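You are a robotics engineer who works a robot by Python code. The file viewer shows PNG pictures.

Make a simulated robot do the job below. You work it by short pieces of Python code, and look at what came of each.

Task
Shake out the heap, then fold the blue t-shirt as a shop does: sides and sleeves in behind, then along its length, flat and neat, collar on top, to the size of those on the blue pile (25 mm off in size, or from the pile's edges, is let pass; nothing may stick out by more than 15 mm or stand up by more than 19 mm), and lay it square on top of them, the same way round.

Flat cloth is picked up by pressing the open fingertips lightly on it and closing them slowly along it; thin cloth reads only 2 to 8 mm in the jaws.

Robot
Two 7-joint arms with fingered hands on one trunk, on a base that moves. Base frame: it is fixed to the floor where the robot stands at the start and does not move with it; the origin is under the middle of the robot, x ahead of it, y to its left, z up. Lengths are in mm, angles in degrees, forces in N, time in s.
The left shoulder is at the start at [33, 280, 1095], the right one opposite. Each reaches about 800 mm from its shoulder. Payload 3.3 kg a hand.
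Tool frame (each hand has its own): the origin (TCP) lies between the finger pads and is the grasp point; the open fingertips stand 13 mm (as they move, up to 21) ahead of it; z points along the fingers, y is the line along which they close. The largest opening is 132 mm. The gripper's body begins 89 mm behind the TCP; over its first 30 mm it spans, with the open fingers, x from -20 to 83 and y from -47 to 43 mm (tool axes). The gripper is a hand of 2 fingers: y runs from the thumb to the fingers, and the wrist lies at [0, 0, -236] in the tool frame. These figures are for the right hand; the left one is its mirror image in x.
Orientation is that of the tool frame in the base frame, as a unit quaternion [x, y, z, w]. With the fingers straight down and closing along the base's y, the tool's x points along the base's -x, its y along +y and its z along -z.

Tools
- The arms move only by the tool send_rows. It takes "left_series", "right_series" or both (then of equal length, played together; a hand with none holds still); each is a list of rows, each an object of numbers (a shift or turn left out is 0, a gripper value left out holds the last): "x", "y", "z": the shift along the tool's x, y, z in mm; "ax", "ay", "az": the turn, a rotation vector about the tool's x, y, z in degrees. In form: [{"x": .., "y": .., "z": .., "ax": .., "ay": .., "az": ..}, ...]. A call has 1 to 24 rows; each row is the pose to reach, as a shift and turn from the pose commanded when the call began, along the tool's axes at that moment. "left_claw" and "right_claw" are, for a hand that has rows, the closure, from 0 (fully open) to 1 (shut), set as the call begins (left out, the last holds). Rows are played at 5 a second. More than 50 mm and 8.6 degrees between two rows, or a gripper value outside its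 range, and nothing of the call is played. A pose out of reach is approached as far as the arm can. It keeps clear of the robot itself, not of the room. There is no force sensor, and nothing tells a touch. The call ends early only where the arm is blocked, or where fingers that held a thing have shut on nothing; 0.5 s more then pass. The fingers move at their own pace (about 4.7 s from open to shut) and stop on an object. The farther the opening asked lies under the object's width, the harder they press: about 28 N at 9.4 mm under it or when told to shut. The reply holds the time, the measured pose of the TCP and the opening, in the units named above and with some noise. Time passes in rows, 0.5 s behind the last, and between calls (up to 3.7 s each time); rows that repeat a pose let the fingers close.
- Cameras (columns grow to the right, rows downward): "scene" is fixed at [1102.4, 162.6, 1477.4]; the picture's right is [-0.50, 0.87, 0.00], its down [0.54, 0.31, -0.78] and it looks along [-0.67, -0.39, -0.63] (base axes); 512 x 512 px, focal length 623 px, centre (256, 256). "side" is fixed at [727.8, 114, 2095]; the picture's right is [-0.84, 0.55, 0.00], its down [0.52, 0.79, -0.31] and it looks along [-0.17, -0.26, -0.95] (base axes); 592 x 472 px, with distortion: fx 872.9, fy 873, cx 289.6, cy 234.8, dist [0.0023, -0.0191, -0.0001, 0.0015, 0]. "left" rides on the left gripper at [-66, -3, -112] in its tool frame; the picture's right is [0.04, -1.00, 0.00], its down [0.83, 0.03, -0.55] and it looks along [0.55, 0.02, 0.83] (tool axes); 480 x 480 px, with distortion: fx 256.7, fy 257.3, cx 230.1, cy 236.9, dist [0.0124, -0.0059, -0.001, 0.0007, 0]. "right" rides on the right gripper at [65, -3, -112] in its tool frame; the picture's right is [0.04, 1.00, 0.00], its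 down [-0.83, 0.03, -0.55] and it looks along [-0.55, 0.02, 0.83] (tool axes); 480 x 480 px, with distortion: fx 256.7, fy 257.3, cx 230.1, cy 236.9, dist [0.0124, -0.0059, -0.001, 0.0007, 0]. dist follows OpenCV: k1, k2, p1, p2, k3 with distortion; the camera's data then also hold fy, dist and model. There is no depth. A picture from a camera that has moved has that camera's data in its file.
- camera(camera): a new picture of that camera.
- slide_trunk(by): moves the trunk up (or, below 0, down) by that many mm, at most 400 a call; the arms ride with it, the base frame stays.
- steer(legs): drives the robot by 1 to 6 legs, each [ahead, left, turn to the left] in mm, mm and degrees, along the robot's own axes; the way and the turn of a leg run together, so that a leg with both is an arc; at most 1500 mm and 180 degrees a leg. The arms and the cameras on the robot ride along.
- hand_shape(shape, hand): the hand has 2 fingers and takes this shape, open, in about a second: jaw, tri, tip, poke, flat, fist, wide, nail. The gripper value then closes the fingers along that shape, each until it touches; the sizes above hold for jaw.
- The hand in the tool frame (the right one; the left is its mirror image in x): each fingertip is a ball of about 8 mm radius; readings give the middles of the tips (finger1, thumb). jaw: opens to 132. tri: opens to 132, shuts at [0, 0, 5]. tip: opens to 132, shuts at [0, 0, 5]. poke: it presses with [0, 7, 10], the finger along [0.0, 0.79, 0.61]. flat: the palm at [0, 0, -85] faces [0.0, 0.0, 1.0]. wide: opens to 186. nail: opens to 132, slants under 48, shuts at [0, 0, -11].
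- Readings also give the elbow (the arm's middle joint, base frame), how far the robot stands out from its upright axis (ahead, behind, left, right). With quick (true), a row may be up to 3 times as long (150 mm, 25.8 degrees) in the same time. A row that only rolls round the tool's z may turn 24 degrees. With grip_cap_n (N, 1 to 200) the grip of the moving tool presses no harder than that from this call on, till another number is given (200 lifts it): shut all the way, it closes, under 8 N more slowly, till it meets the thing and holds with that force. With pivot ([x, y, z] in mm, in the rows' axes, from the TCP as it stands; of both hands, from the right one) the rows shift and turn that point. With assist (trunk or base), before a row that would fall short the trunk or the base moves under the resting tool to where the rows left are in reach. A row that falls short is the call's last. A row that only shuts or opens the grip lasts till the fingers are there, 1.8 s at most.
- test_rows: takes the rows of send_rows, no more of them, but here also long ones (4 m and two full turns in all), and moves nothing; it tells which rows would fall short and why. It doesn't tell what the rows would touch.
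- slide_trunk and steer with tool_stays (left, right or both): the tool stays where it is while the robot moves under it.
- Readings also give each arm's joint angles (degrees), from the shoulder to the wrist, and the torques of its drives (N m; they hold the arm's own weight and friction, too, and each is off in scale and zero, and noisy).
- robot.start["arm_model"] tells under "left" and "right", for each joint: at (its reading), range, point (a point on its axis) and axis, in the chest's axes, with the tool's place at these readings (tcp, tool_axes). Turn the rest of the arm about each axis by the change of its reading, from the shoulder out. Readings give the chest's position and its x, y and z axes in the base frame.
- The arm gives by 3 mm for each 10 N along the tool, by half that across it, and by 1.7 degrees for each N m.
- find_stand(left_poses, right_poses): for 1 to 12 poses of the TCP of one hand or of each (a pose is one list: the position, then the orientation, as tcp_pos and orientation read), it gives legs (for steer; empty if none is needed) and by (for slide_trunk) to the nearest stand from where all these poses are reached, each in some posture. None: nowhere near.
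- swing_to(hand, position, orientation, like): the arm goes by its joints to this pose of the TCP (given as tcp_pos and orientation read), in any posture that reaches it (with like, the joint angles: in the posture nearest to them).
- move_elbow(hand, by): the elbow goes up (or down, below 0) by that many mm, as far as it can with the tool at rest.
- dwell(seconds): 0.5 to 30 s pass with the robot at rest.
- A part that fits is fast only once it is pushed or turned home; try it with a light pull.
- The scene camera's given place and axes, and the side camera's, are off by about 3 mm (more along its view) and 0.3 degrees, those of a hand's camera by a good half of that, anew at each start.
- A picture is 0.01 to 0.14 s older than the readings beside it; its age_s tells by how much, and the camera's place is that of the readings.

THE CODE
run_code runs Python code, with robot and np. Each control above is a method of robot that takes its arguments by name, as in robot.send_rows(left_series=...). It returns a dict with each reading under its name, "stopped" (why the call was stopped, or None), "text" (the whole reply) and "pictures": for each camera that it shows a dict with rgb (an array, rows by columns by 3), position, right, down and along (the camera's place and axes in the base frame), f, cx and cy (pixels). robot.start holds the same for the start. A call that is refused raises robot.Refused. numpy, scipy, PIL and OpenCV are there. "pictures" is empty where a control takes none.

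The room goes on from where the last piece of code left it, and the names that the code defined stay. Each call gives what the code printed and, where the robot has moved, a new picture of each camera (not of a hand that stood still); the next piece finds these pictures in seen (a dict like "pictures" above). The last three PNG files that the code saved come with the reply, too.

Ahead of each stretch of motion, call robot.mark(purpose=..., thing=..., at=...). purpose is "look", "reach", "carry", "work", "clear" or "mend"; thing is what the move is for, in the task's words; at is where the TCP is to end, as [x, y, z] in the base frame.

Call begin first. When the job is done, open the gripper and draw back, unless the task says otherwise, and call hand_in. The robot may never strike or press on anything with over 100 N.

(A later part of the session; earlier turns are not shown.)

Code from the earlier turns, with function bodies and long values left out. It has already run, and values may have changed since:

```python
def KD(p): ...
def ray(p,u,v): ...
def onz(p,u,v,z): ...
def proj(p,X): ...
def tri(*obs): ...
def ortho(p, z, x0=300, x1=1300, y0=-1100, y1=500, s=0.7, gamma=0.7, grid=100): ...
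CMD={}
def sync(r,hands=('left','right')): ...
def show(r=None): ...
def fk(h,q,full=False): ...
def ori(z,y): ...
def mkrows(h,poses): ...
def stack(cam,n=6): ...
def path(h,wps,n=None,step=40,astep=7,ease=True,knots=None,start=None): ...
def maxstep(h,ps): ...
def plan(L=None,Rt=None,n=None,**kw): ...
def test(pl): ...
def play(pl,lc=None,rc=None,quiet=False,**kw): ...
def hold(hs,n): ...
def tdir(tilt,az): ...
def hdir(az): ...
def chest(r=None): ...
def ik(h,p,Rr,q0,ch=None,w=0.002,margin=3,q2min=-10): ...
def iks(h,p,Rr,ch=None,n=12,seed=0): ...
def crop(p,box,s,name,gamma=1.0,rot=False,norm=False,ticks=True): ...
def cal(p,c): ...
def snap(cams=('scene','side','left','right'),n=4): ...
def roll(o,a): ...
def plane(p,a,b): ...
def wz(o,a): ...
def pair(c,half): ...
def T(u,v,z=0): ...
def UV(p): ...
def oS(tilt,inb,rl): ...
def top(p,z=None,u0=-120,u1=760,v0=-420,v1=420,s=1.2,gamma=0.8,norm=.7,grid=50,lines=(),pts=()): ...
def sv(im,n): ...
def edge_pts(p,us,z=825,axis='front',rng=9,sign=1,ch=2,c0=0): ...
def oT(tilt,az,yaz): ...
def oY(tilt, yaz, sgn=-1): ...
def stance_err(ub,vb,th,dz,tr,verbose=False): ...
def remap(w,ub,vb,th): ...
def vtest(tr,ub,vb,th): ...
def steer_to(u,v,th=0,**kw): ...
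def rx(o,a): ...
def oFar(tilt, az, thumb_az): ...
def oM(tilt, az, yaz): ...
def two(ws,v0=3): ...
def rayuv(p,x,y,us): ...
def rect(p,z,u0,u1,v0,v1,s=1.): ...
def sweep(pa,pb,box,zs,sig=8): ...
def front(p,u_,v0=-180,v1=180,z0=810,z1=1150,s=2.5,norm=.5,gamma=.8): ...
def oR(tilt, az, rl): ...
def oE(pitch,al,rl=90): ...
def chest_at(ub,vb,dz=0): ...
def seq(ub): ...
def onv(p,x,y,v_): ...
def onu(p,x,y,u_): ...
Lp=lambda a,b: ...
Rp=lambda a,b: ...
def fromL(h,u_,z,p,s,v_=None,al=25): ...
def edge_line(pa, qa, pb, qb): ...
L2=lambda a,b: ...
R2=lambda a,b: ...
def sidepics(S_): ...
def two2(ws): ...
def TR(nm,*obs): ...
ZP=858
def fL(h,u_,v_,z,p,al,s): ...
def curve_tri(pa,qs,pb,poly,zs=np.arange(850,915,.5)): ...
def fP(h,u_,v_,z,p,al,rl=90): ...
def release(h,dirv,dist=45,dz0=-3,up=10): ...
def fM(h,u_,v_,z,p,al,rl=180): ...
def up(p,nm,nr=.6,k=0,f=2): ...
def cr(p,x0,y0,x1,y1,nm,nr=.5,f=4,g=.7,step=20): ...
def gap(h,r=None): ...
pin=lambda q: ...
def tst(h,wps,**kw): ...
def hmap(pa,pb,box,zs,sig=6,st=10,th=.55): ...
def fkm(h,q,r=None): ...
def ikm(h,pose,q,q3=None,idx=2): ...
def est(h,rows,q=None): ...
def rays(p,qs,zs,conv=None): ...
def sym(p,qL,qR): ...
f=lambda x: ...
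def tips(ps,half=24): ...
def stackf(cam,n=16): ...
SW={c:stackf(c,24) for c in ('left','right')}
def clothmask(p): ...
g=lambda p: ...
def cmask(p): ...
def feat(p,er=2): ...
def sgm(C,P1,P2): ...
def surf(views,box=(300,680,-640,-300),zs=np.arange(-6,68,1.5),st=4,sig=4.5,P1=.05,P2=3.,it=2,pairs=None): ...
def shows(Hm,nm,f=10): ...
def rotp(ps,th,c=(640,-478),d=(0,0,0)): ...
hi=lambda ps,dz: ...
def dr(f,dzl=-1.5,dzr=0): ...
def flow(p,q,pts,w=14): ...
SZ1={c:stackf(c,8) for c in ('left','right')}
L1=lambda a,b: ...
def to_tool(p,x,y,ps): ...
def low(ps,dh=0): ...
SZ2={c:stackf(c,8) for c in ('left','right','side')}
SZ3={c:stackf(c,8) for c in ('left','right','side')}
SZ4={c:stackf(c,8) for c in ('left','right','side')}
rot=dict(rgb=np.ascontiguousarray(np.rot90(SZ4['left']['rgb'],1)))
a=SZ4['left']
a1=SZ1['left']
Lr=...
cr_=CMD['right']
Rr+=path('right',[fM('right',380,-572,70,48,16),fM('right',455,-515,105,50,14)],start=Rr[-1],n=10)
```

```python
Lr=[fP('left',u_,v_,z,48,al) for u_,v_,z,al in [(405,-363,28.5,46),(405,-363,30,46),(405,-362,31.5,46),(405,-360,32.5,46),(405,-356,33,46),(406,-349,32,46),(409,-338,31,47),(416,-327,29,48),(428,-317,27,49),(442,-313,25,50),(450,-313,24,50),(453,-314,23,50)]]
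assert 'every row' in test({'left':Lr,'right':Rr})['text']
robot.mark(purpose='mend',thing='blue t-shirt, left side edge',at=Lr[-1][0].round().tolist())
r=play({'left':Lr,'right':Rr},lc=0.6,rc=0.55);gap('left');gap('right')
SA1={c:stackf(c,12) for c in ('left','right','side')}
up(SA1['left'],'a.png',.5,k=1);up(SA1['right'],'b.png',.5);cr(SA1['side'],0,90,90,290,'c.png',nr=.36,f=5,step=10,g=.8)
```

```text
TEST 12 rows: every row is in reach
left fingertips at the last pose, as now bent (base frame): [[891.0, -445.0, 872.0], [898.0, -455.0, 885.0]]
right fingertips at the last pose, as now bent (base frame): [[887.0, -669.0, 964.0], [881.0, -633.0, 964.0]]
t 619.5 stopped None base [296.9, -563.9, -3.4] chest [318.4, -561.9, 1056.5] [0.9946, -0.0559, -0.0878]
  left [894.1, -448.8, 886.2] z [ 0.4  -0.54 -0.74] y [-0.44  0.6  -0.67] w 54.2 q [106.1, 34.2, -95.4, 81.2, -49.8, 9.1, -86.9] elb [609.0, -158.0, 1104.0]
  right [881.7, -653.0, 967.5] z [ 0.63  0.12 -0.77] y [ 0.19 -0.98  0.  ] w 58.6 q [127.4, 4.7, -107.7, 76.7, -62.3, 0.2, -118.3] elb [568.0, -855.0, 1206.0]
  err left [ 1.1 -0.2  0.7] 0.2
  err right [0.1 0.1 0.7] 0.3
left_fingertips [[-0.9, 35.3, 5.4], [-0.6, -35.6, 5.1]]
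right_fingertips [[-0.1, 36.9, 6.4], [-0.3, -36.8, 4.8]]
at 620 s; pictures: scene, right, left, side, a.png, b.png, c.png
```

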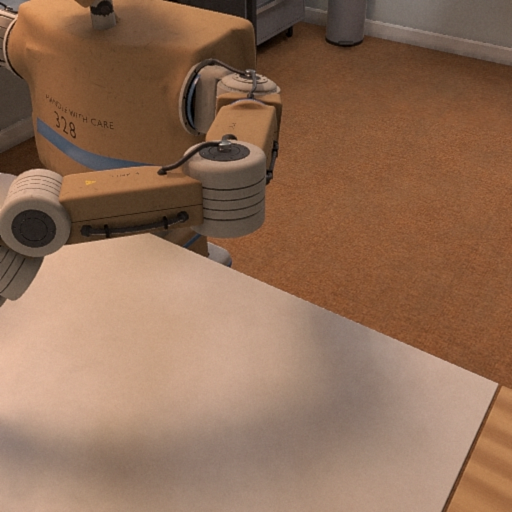

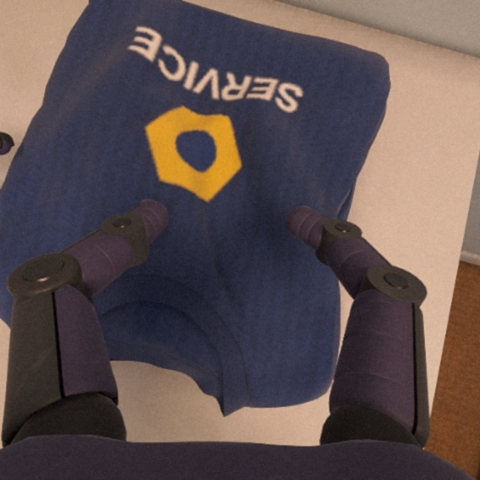

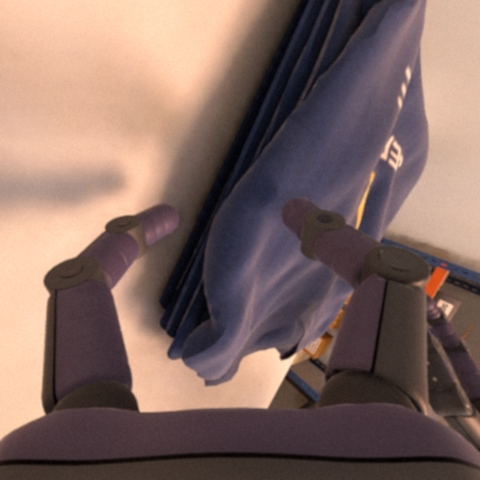

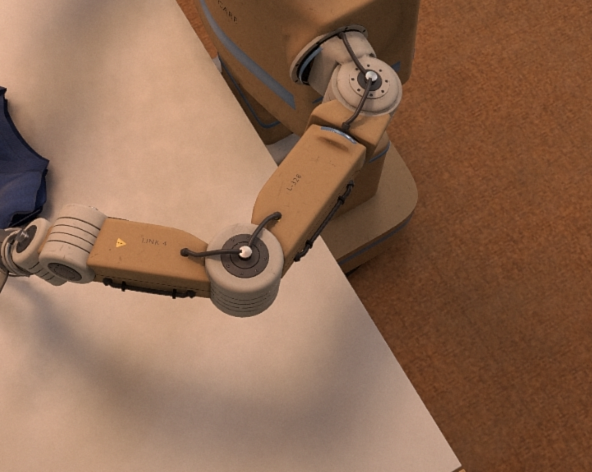

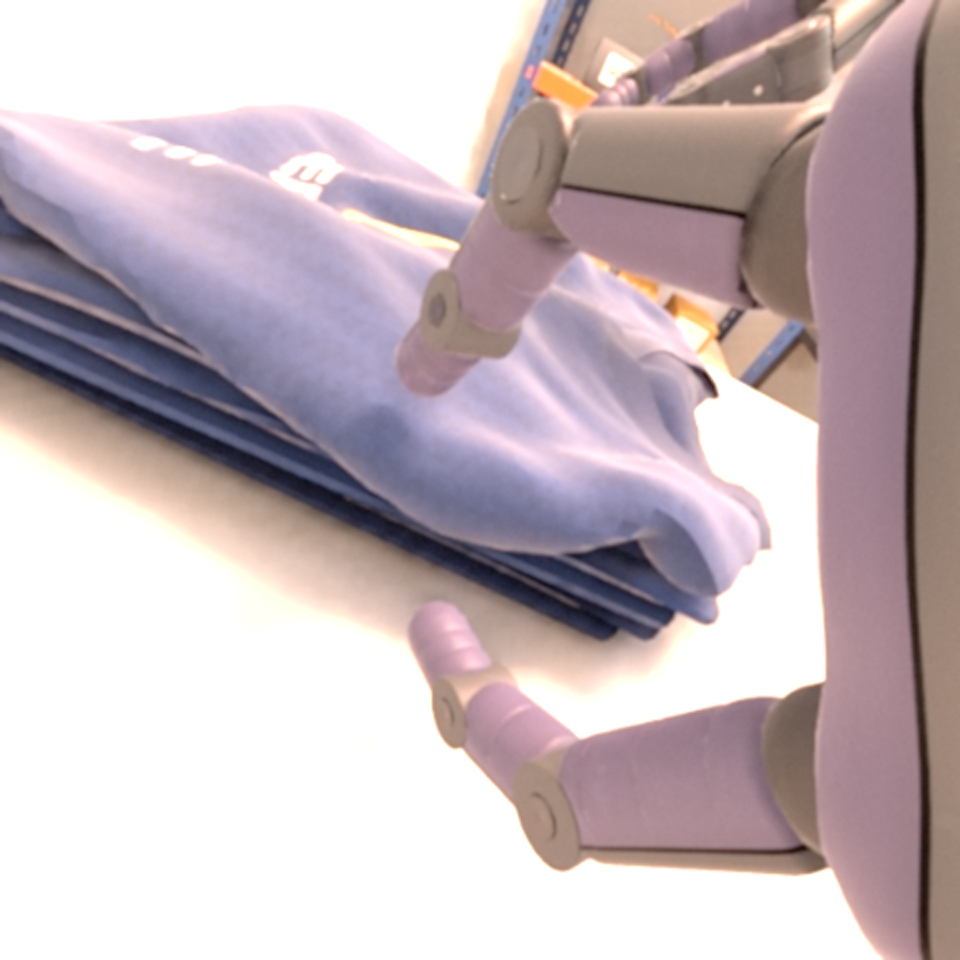

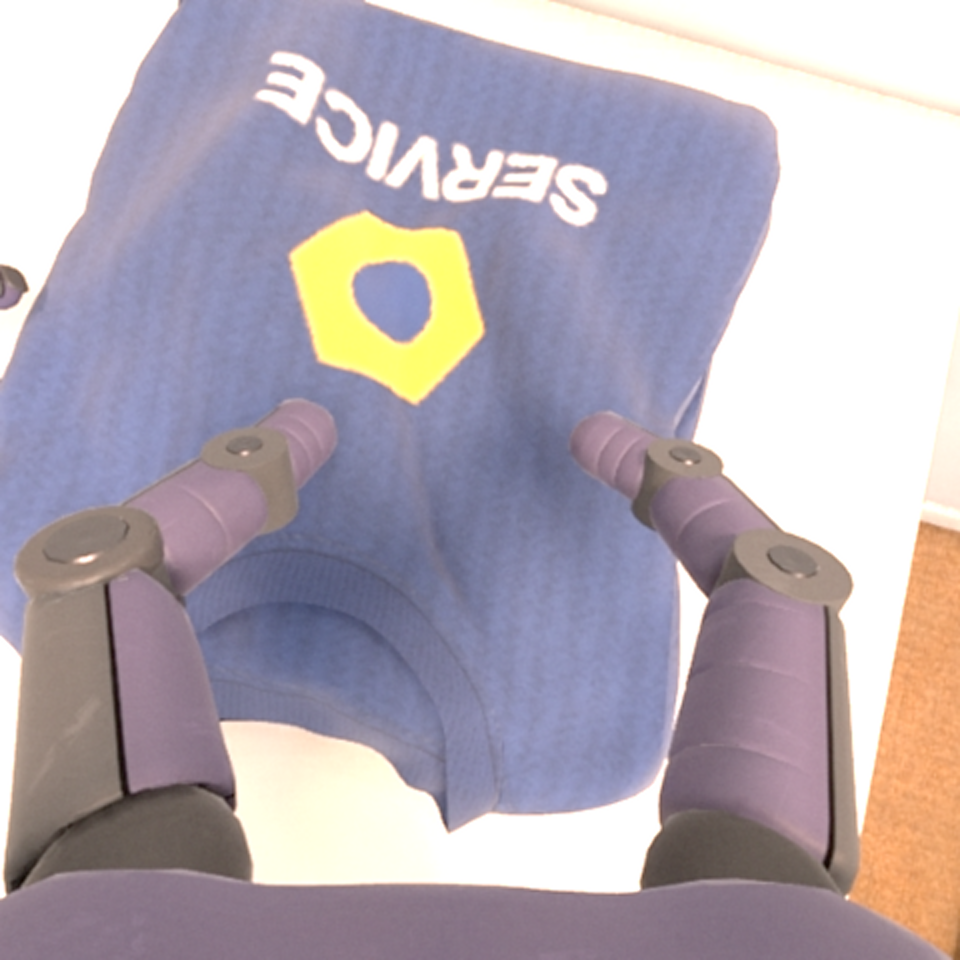

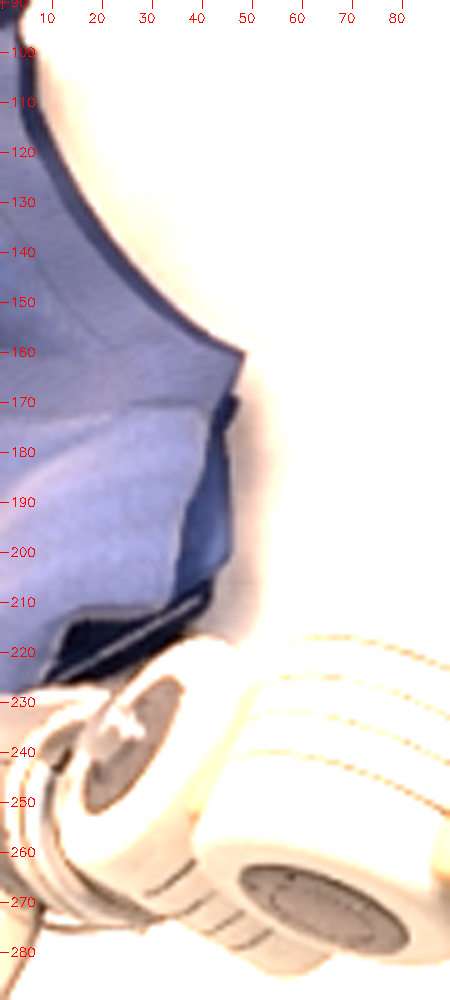

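```python
a,c,s_=SA1['left'],SA1['right'],SA1['side']
print(UV(a['position'])-[0,0,ZP],UV(c['position'])-[0,0,ZP])
edge=[Lp(*q) for q in [(5,205),(60,255),(130,300),(200,352),(300,432),(370,490),(430,532),(490,550),(560,553),(640,540)]]
rays(a,[(str(i),q) for i,q in enumerate(edge)],[0,5,10,20,30])
curve_tri(c,[(91,1),(70,40),(50,85),(43,107),(25,143),(8,175),(1,188)],a,edge,zs=np.arange(840,910,.5))
TR('corner',(a,*Lp(722,592)),(s_,34,211))
TR('tip',(a,*Lp(770,547)),(s_,48.5,160.5))
Hm=surf([a,c],sig=5);shows(Hm,'a.png')
sv(top(c,z=ZP+22,u0=280,u1=700,v0=-660,v1=-280,s=2.3,norm=.5,lines=(-346,-617)),'b.png')
```

```text
[ 454.52667158 -213.88208158  112.3       ] [ 431.12912183 -517.24985289  236.6       ]
0 [(0, [637.0, -379.0]), (5, [629.0, -372.0]), (10, [621.0, -365.0]), (20, [605.0, -350.0]), (30, [588.0, -335.0])]
1 [(0, [606.0, -367.0]), (5, [599.0, -361.0]), (10, [592.0, -354.0]), (20, [579.0, -340.0]), (30, [565.0, -326.0])]
2 [(0, [577.0, -363.0]), (5, [571.0, -356.0]), (10, [566.0, -349.0]), (20, [555.0, -336.0]), (30, [544.0, -323.0])]
3 [(0, [546.0, -354.0]), (5, [542.0, -348.0]), (10, [537.0, -342.0]), (20, [529.0, -329.0]), (30, [521.0, -317.0])]
4 [(0, [502.0, -341.0]), (5, [500.0, -335.0]), (10, [498.0, -330.0]), (20, [493.0, -318.0]), (30, [489.0, -307.0])]
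5 [(0, [473.0, -331.0]), (5, [472.0, -326.0]), (10, [471.0, -321.0]), (20, [470.0, -310.0]), (30, [468.0, -300.0])]
6 [(0, [451.0, -326.0]), (5, [451.0, -321.0]), (10, [451.0, -316.0]), (20, [451.0, -306.0]), (30, [452.0, -296.0])]
7 [(0, [431.0, -331.0]), (5, [432.0, -326.0]), (10, [433.0, -321.0]), (20, [435.0, -310.0]), (30, [437.0, -300.0])]
8 [(0, [407.0, -345.0]), (5, [409.0, -339.0]), (10, [412.0, -333.0]), (20, [416.0, -322.0]), (30, [420.0, -310.0])]
9 [(0, [375.0, -373.0]), (5, [379.0, -366.0]), (10, [383.0, -359.0]), (20, [390.0, -345.0]), (30, [397.0, -331.0])]
(91, 1) [ 611. -349.   40.] 47.5
(70, 40) [ 581. -334.   28.] 0.5
(50, 85) [ 539. -328.   23.] 0.5
(43, 107) [ 519. -327.   20.] 0.2
(25, 143) [ 485. -320.   16.] 0.4
(8, 175) [ 454. -314.   12.] 0.5
(1, 188) [ 441. -314.   14.] 0.6
corner [ 362. -335.   22.] [1.3, 1.3]
tip [ 310. -408.    3.] [1.0, 1.0]
pct 5,25,50,75,90,95,98,99.5 [-25.1 -18.6  -3.9   4.5   9.2  11.9  14.2  16.6]
at 620 s; pictures: a.png, b.png
```

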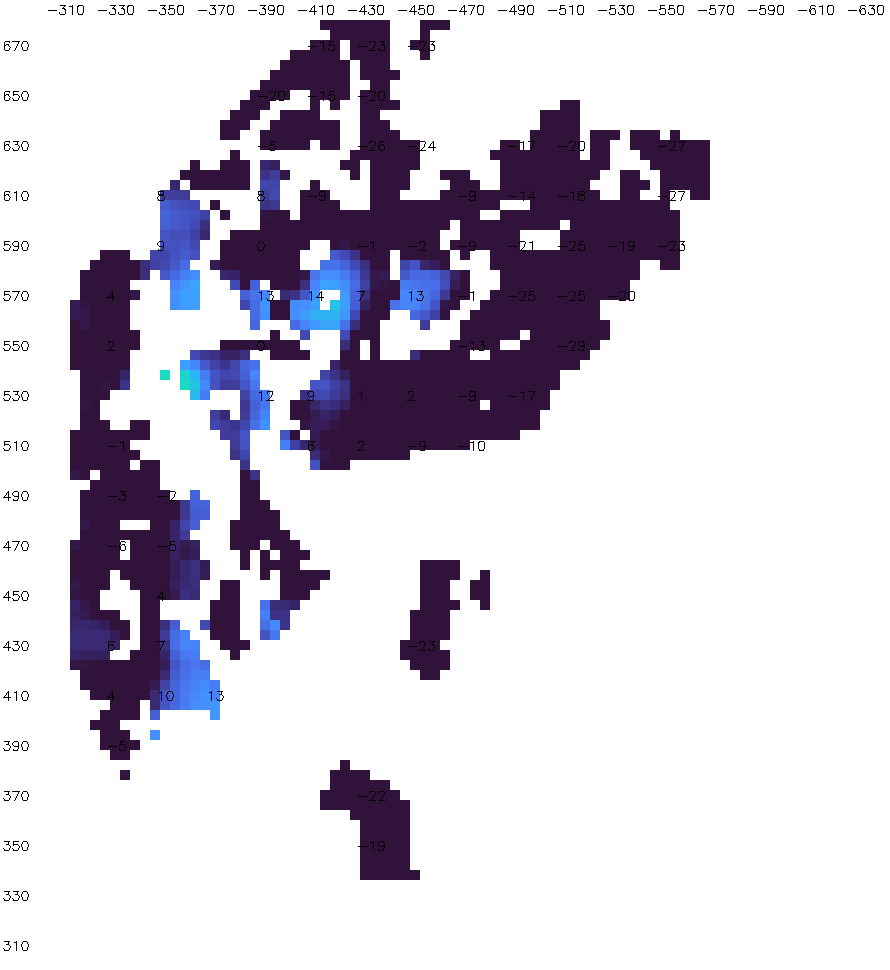

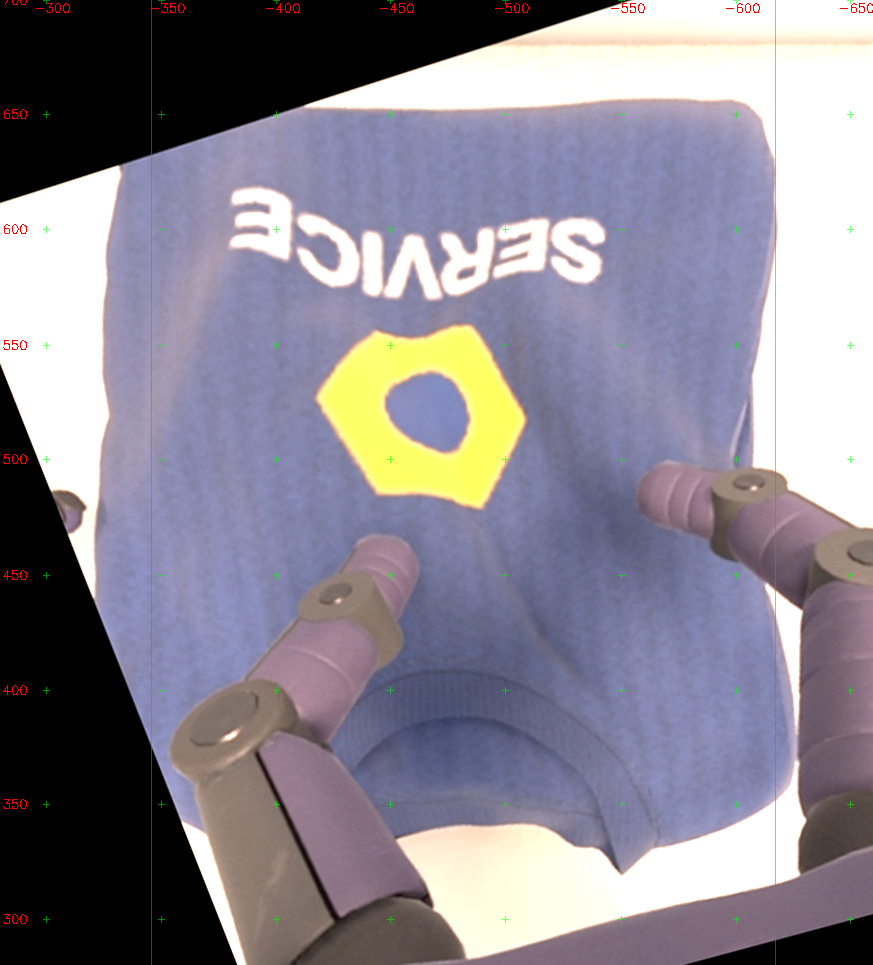

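```python
G2=fP('left',467,-329,16,48,50)
app=path('left',[G2],n=4)
cl=[fP('left',u_,v_,z,48,50) for u_,v_,z in [(467.5,-331,16),(468,-333,15.5),(468.5,-335,15.5),(469,-337,16),(470,-338.5,17),(471,-339.5,19),(471.5,-340.5,21),(472,-341,23),(472.5,-341.5,25),(473,-342,26),(473,-342,26.5)]]
hs=[35,32,29,26.5,24,21,18,15.5,13,10,9]
for q,h_ in zip(cl,hs): print(tips(q,h_))
assert 'every row' in test({'left':app+cl})['text']
robot.mark(purpose='mend',thing='blue t-shirt, pinch the left side edge',at=cl[-1][0].round().tolist())
r=play({'left':app},quiet=True)
SA2={'left':stackf('left',3)}
r=play({'left':cl},lc=1.0);gap('left')
SA3={c:stackf(c,8) for c in ('left','right')}
up(SA2['left'],'c.png',.5,k=1);up(SA3['left'],'a.png',.5,k=1);up(SA3['right'],'b.png',.5)
```

```text
[[450.4, -310.6, -6.7], [483.8, -350.4, 40.2]]
[[452.3, -314.3, -5.2], [482.9, -350.7, 37.7]]
[[454.2, -318.0, -3.2], [481.9, -351.0, 35.6]]
[[455.9, -321.4, -1.0], [481.2, -351.6, 34.5]]
[[458.1, -324.3, 1.7], [481.0, -351.7, 33.8]]
[[460.5, -327.0, 5.7], [480.6, -350.9, 33.8]]
[[462.5, -329.7, 9.7], [479.7, -350.2, 33.8]]
[[464.2, -331.7, 13.4], [479.0, -349.3, 34.1]]
[[465.9, -333.6, 17.0], [478.3, -348.4, 34.4]]
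[[467.8, -335.8, 20.1], [477.3, -347.2, 33.4]]
[[468.3, -336.4, 21.2], [476.9, -346.6, 33.3]]
TEST 15 rows: every row is in reach
left fingertips at the last pose, as now bent (base frame): [[898.0, -460.0, 862.0], [929.0, -502.0, 909.0]]
t 623.6 stopped None base [296.9, -563.9, -3.4] chest [318.5, -562.1, 1056.5] [0.9946, -0.0559, -0.0879]
  left [912.1, -478.3, 889.4] z [ 0.4  -0.54 -0.74] y [-0.44  0.6  -0.67] w 0.0 q [106.1, 26.9, -95.9, 72.6, -49.6, 10.6, -87.4] elb [622.0, -192.0, 1107.0]
  right [881.6, -653.4, 967.3] z [ 0.63  0.12 -0.77] y [ 0.18 -0.98 -0.  ] w 58.6 q [127.3, 4.8, -107.7, 76.8, -62.3, 0.1, -118.2] elb [568.0, -855.0, 1206.0]
  err left [ 0.9 -0.5  0.4] 0.2
left_fingertips [[0.4, 10.1, 7.4], [0.4, -7.0, 6.4]]
at 624 s; pictures: scene, left, side, c.png, a.png, b.png
```

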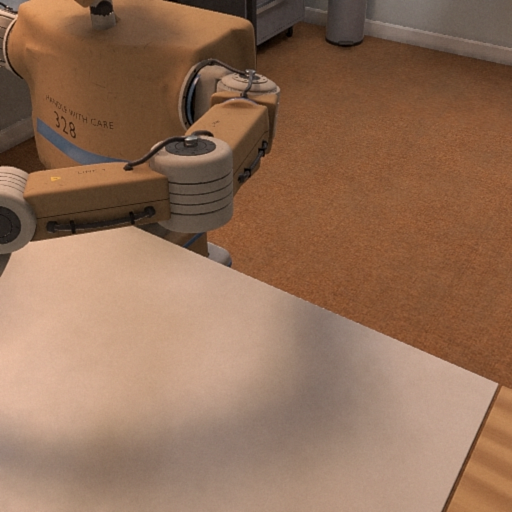

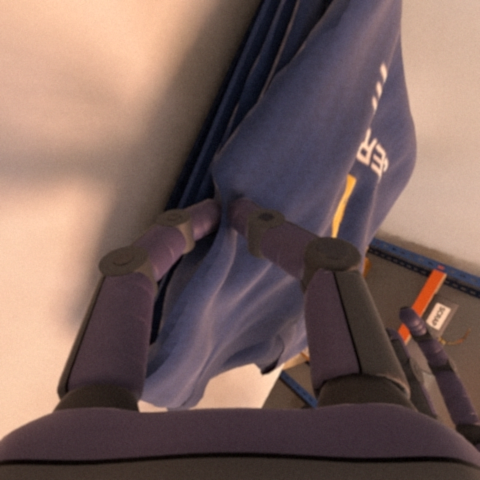

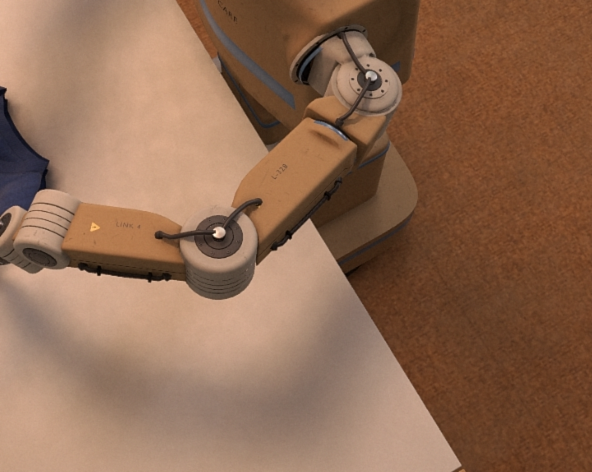

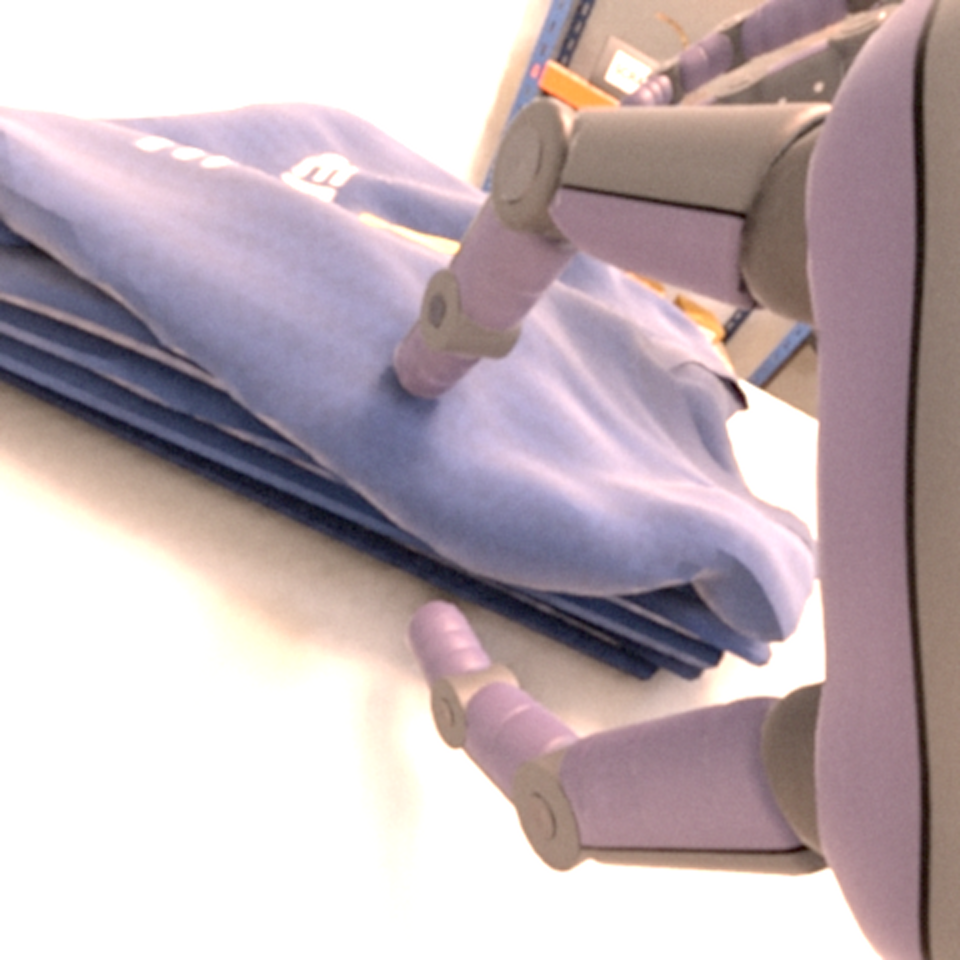

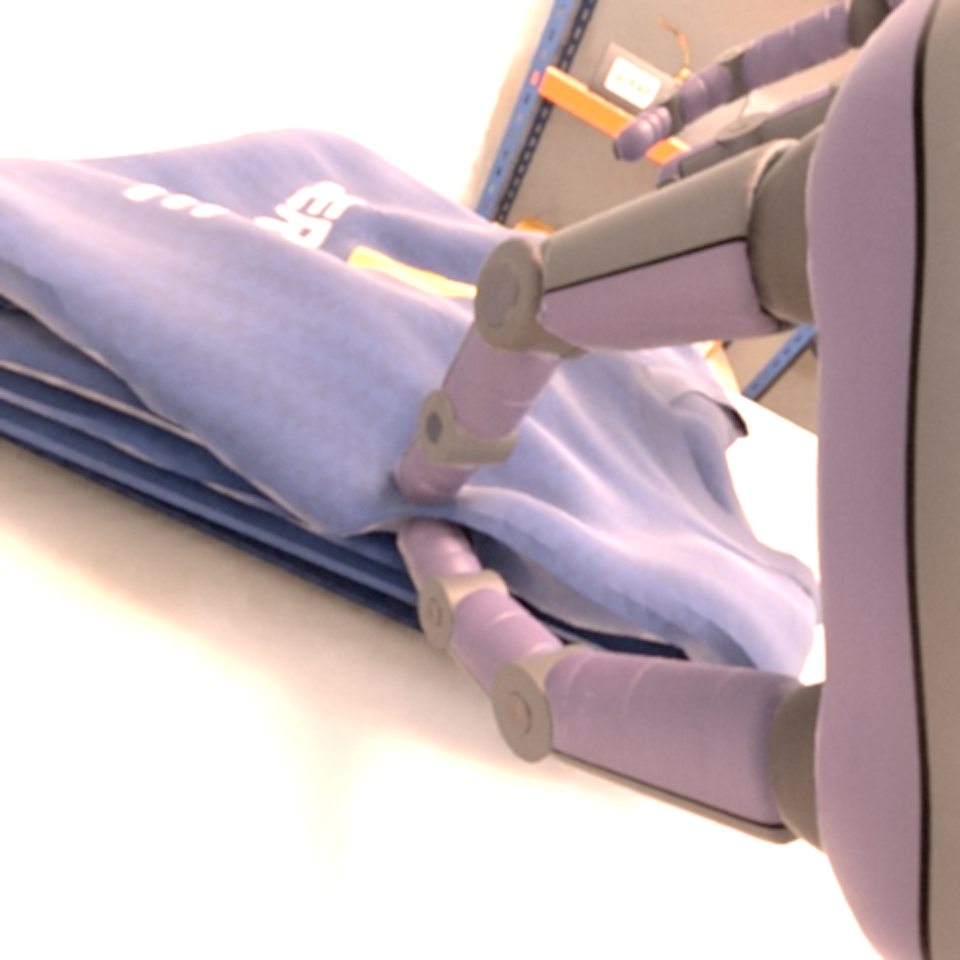

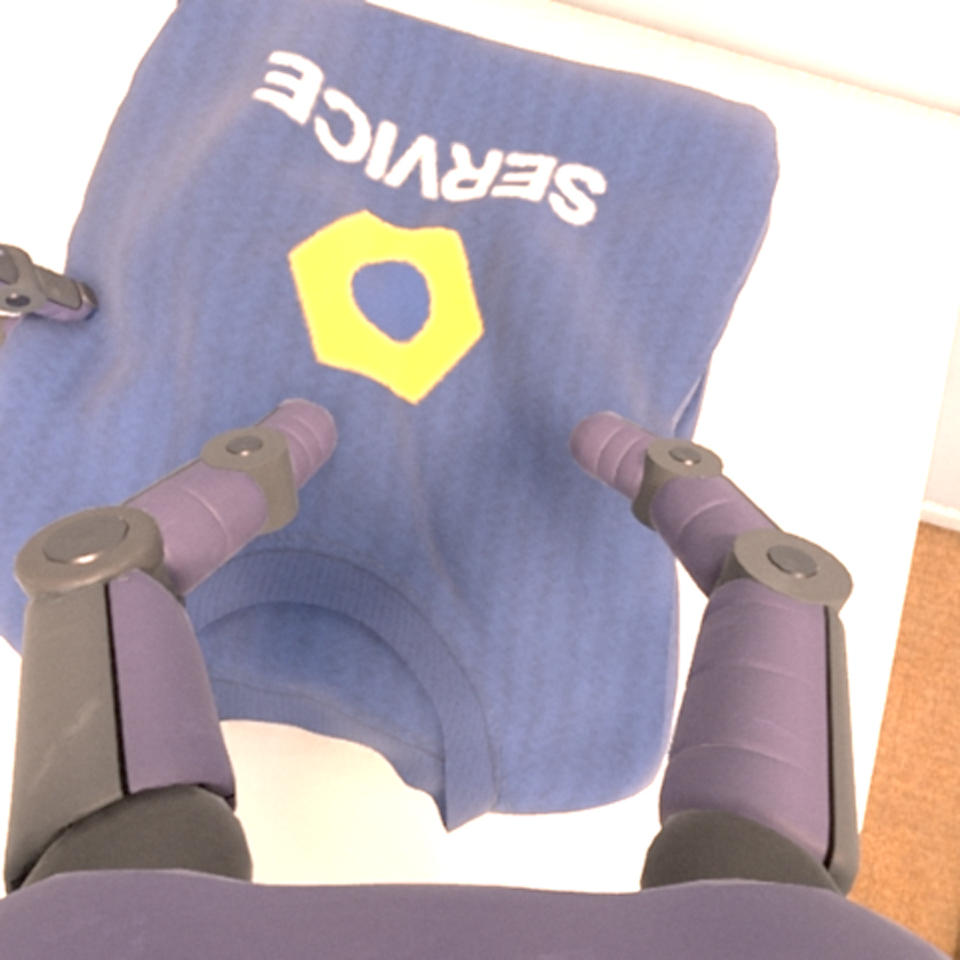

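```python
Lr=path('left',[fP('left',472,-351,30,48,50),fP('left',471,-362,29,48,50)],n=7)
robot.mark(purpose='mend',thing='blue t-shirt, left side edge onto the pile',at=Lr[-1][0].round().tolist())
r=play({'left':Lr});gap('left')
SA4={c:stackf(c,8) for c in ('left','right')}
up(SA4['left'],'a.png',.5,k=1);up(SA4['right'],'b.png',.5)
print(flow(SA3['right'],SA4['right'],[(85,150),(110,160),(150,130),(200,195),(260,150),(80,80),(110,50),(140,290),(300,150),(60,190)],w=12))
```

```text
t 625.4 stopped None base [296.9, -563.9, -3.4] chest [318.5, -562.1, 1056.5] [0.9946, -0.0559, -0.0879]
  left [908.6, -498.1, 892.3] z [ 0.4  -0.54 -0.74] y [-0.44  0.6  -0.67] w 0.0 q [106.3, 24.5, -95.3, 72.6, -49.9, 9.2, -85.4] elb [625.0, -204.0, 1109.0]
  right [881.6, -653.4, 967.3] z [ 0.63  0.12 -0.77] y [ 0.18 -0.98 -0.  ] w 58.6 q [127.4, 4.8, -107.7, 76.8, -62.3, 0.1, -118.2] elb [568.0, -855.0, 1206.0]
  err left [ 0.6 -0.5  0.8] 0.2
left_fingertips [[0.4, 10.1, 7.4], [0.3, -6.0, 5.3]]
[((85, 150), (-27, -23), 0.59), ((110, 160), (1, 1), 0.69), ((150, 130), (1, 1), 0.99), ((200, 195), (0, 0), 1.0), ((260, 150), (0, 0), 0.86), ((80, 80), (-1, 18), 0.52), ((110, 50), (2, 1), 0.69), ((140, 290), (0, 0), 0.75), ((300, 150), (0, 0), 0.81), ((60, 190), (-11, 4), 0.53)]
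at 629 s; pictures: scene, left, side, a.png, b.png
```

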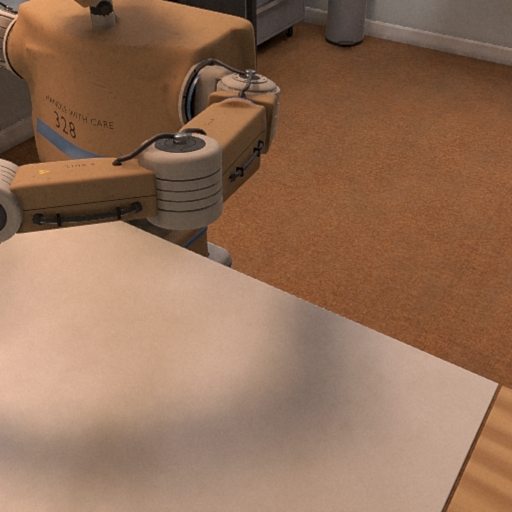

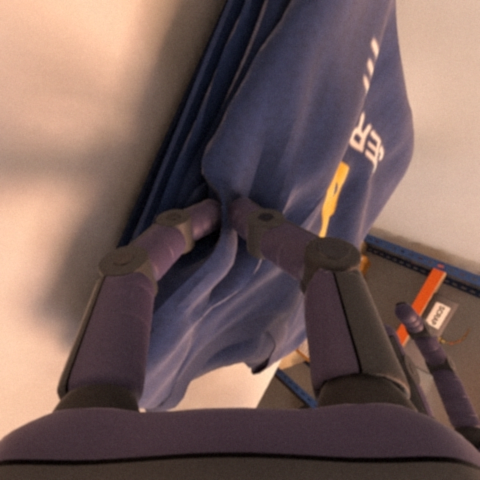

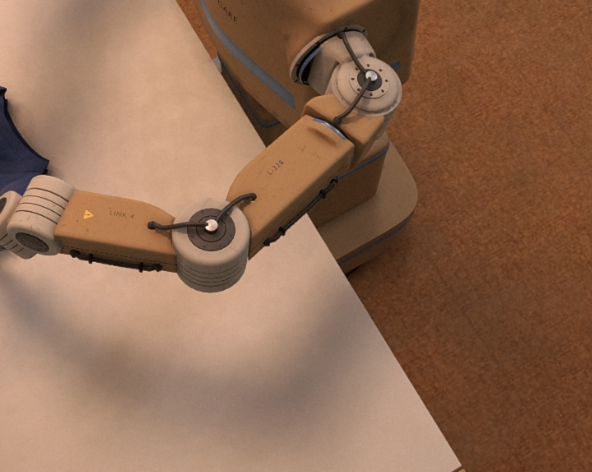

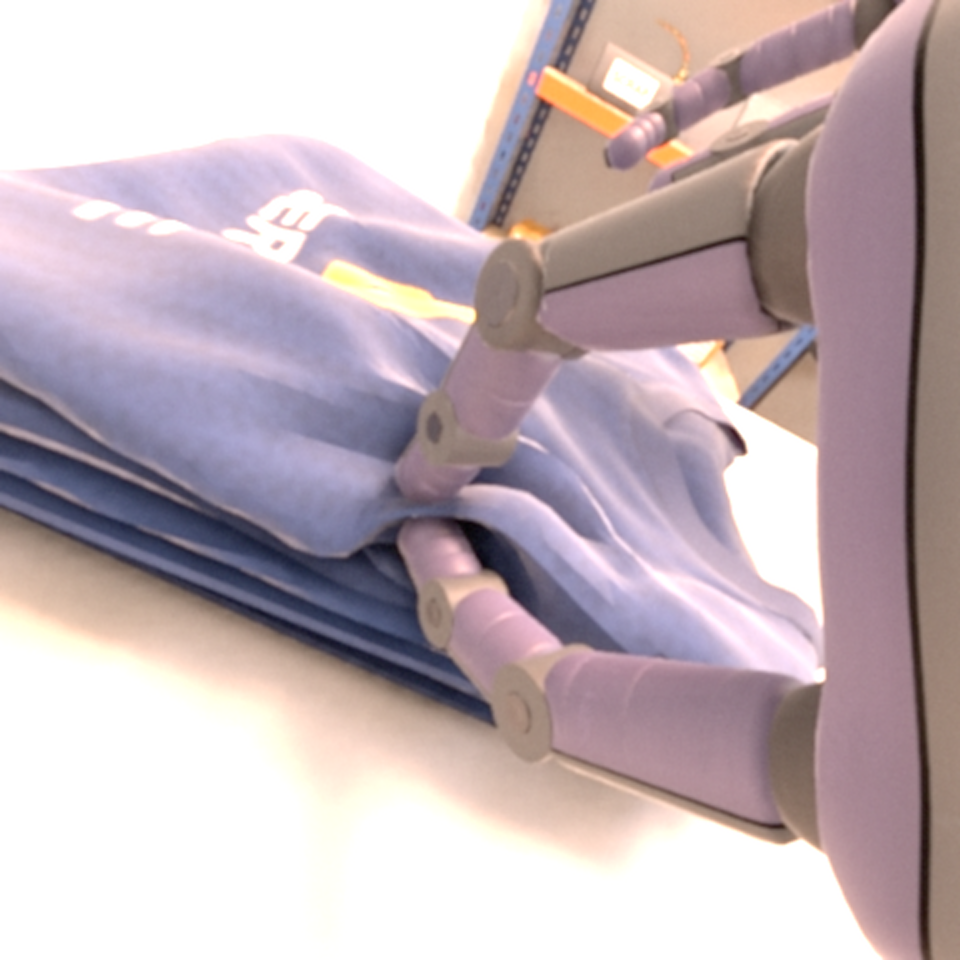

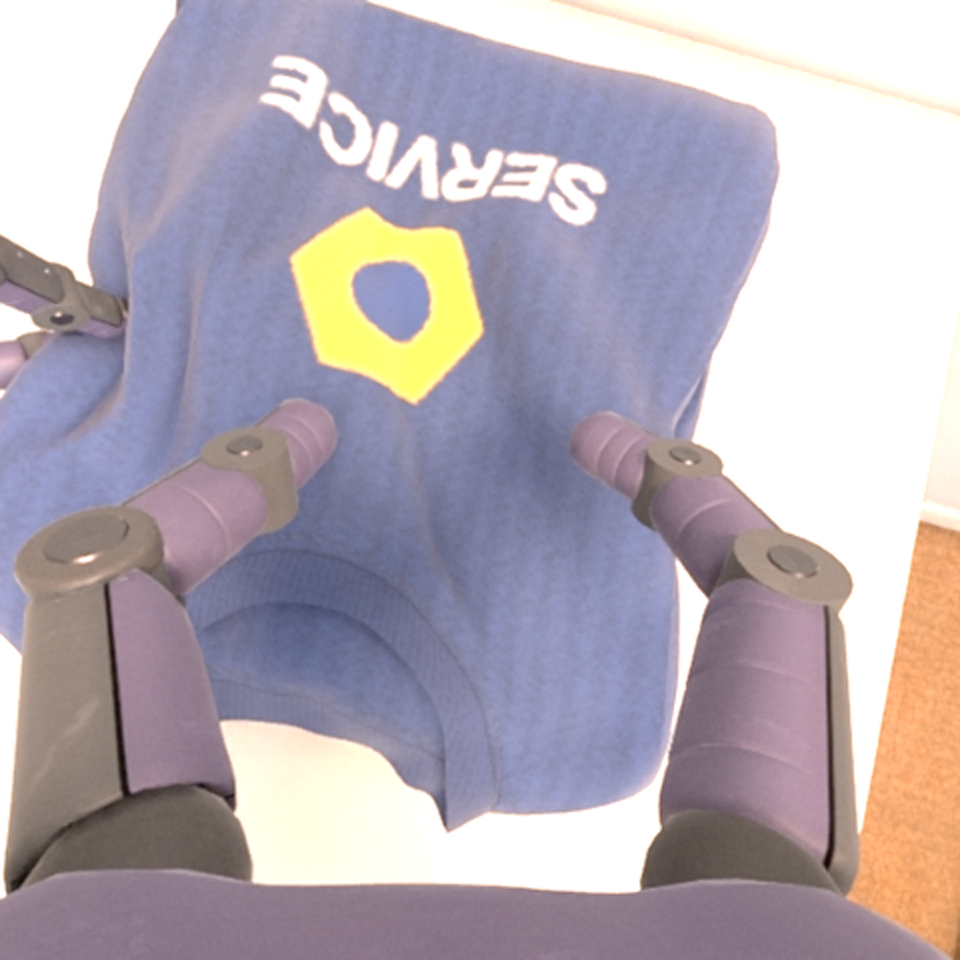

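```python
c=SW['right']
for q in [(478,228),(445,415),(465,435),(380,193),(470,212)]: print(q,UV(onz(c,*q,0)).round())
TR('orange beam end',(SZ2['left'],*Lp(522,52)),(SA4['left'],*Lp(540,82)))
TR('label',(SZ2['left'],*Lp(610,50)),(SA4['left'],*Lp(630,88)))
TR('orange beam end',(SZ1['left'],*Lp(815,35)),(SA4['left'],*Lp(540,82)))
PR=fP('right',462,-632,36,48,45)
Rr=path('right',[fM('right',460,-590,95,49,28,135),PR],n=14)
r=test({'right':Rr});e=est('right',Rr);print(e[-1],min(x[1][1] for x in e))
for q in Rr[::2]+[PR]: print(tips(q,30.5))
print(maxstep('right',Rr))
```

```text
(478, 228) [  687. -1709.     0.]
(445, 415) [ -188. -1723.     0.]
(465, 435) [ -264. -1835.     0.]
(380, 193) [  761. -1232.     0.]
(470, 212) [  752. -1658.     0.]
orange beam end [  687. -1829.    65.] [2.2, 2.2]
label [  486. -1588.   137.] [4.4, 4.4]
orange beam end [ 442. -530.  142.] [74.1, 74.1]
TEST 14 rows: every row is in reach
right fingertips at the last pose, as now bent (base frame): [[864.0, -788.0, 869.0], [905.0, -752.0, 920.0]]
([107.0, 37.0, -95.0, 82.0, -52.0, 8.0, -85.0], [147.0, -892.0, 1107.0]) -892.0
[[462.1, -550.4, 104.0], [448.7, -490.9, 105.9]]
[[460.6, -574.8, 98.3], [453.6, -515.1, 108.8]]
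[[458.4, -597.7, 90.3], [458.9, -540.0, 109.9]]
[[455.9, -615.7, 81.4], [463.9, -562.1, 109.2]]
[[452.7, -629.8, 67.8], [468.7, -581.6, 101.6]]
[[449.3, -640.7, 45.7], [473.2, -599.6, 83.9]]
[[446.2, -647.5, 21.8], [476.8, -613.7, 62.4]]
[[445.5, -648.5, 16.3], [477.6, -616.4, 57.2]]
(np.float64(13.769185012306234), np.float64(5.611759642981141))
at 629 s; pictures: scene, side
```

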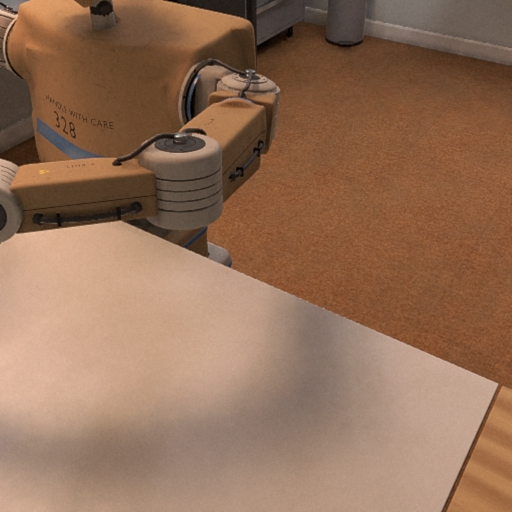

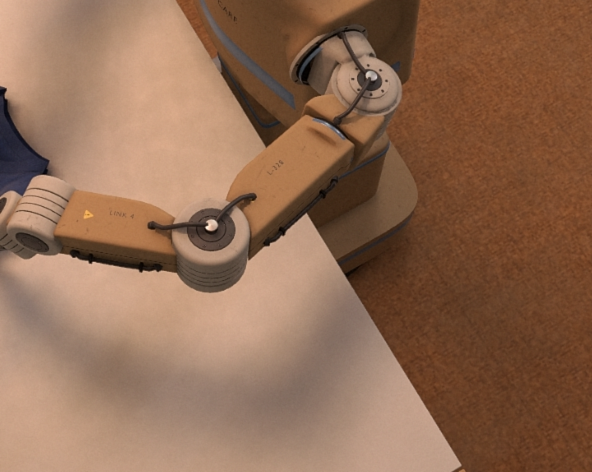

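```python
Rr=path('right',[fM('right',460,-590,95,49,28,135),PR],n=12)
robot.mark(purpose='mend',thing='blue t-shirt, right side edge',at=PR[0].round().tolist())
r=play({'right':Rr},rc=0.665);gap('left');gap('right')
SB1={c:stackf(c,12) for c in ('left','right')}
up(SB1['right'],'a.png',.42,k=-1)
rot=dict(rgb=np.ascontiguousarray(np.rot90(SB1['right']['rgb'],-1)))
cr(rot,150,90,480,330,'b.png',nr=.38,f=3.5,step=20,g=.7) if False else cr(rot,150,90,480,330,'b.png',nr=.38,f=4,step=20,g=.7)
print(UV(SB1['right']['position'])-[0,0,ZP])
```

```text
t 632.2 stopped None base [296.9, -563.9, -3.4] chest [318.5, -563.2, 1056.5] [0.9946, -0.0559, -0.088]
  left [908.5, -498.9, 892.4] z [ 0.4  -0.54 -0.74] y [-0.44  0.6  -0.67] w 0.0 q [106.3, 24.5, -95.3, 72.6, -49.9, 9.2, -85.4] elb [625.0, -204.0, 1109.0]
  right [882.1, -771.9, 899.1] z [ 0.5   0.45 -0.74] y [-0.56 -0.49 -0.67] w 44.7 q [106.9, 37.5, -93.4, 82.2, -52.7, 7.3, -84.4] elb [551.0, -1012.0, 1107.0]
  err right [0.7 0.5 0.6] 0.4
left_fingertips [[0.4, 10.1, 7.4], [0.3, -6.0, 5.3]]
right_fingertips [[-0.7, 30.3, 4.7], [-0.6, -30.9, 3.9]]
[ 455.75113358 -731.82724344  124.7       ]
at 635 s; pictures: scene, right, side, a.png, b.png
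```

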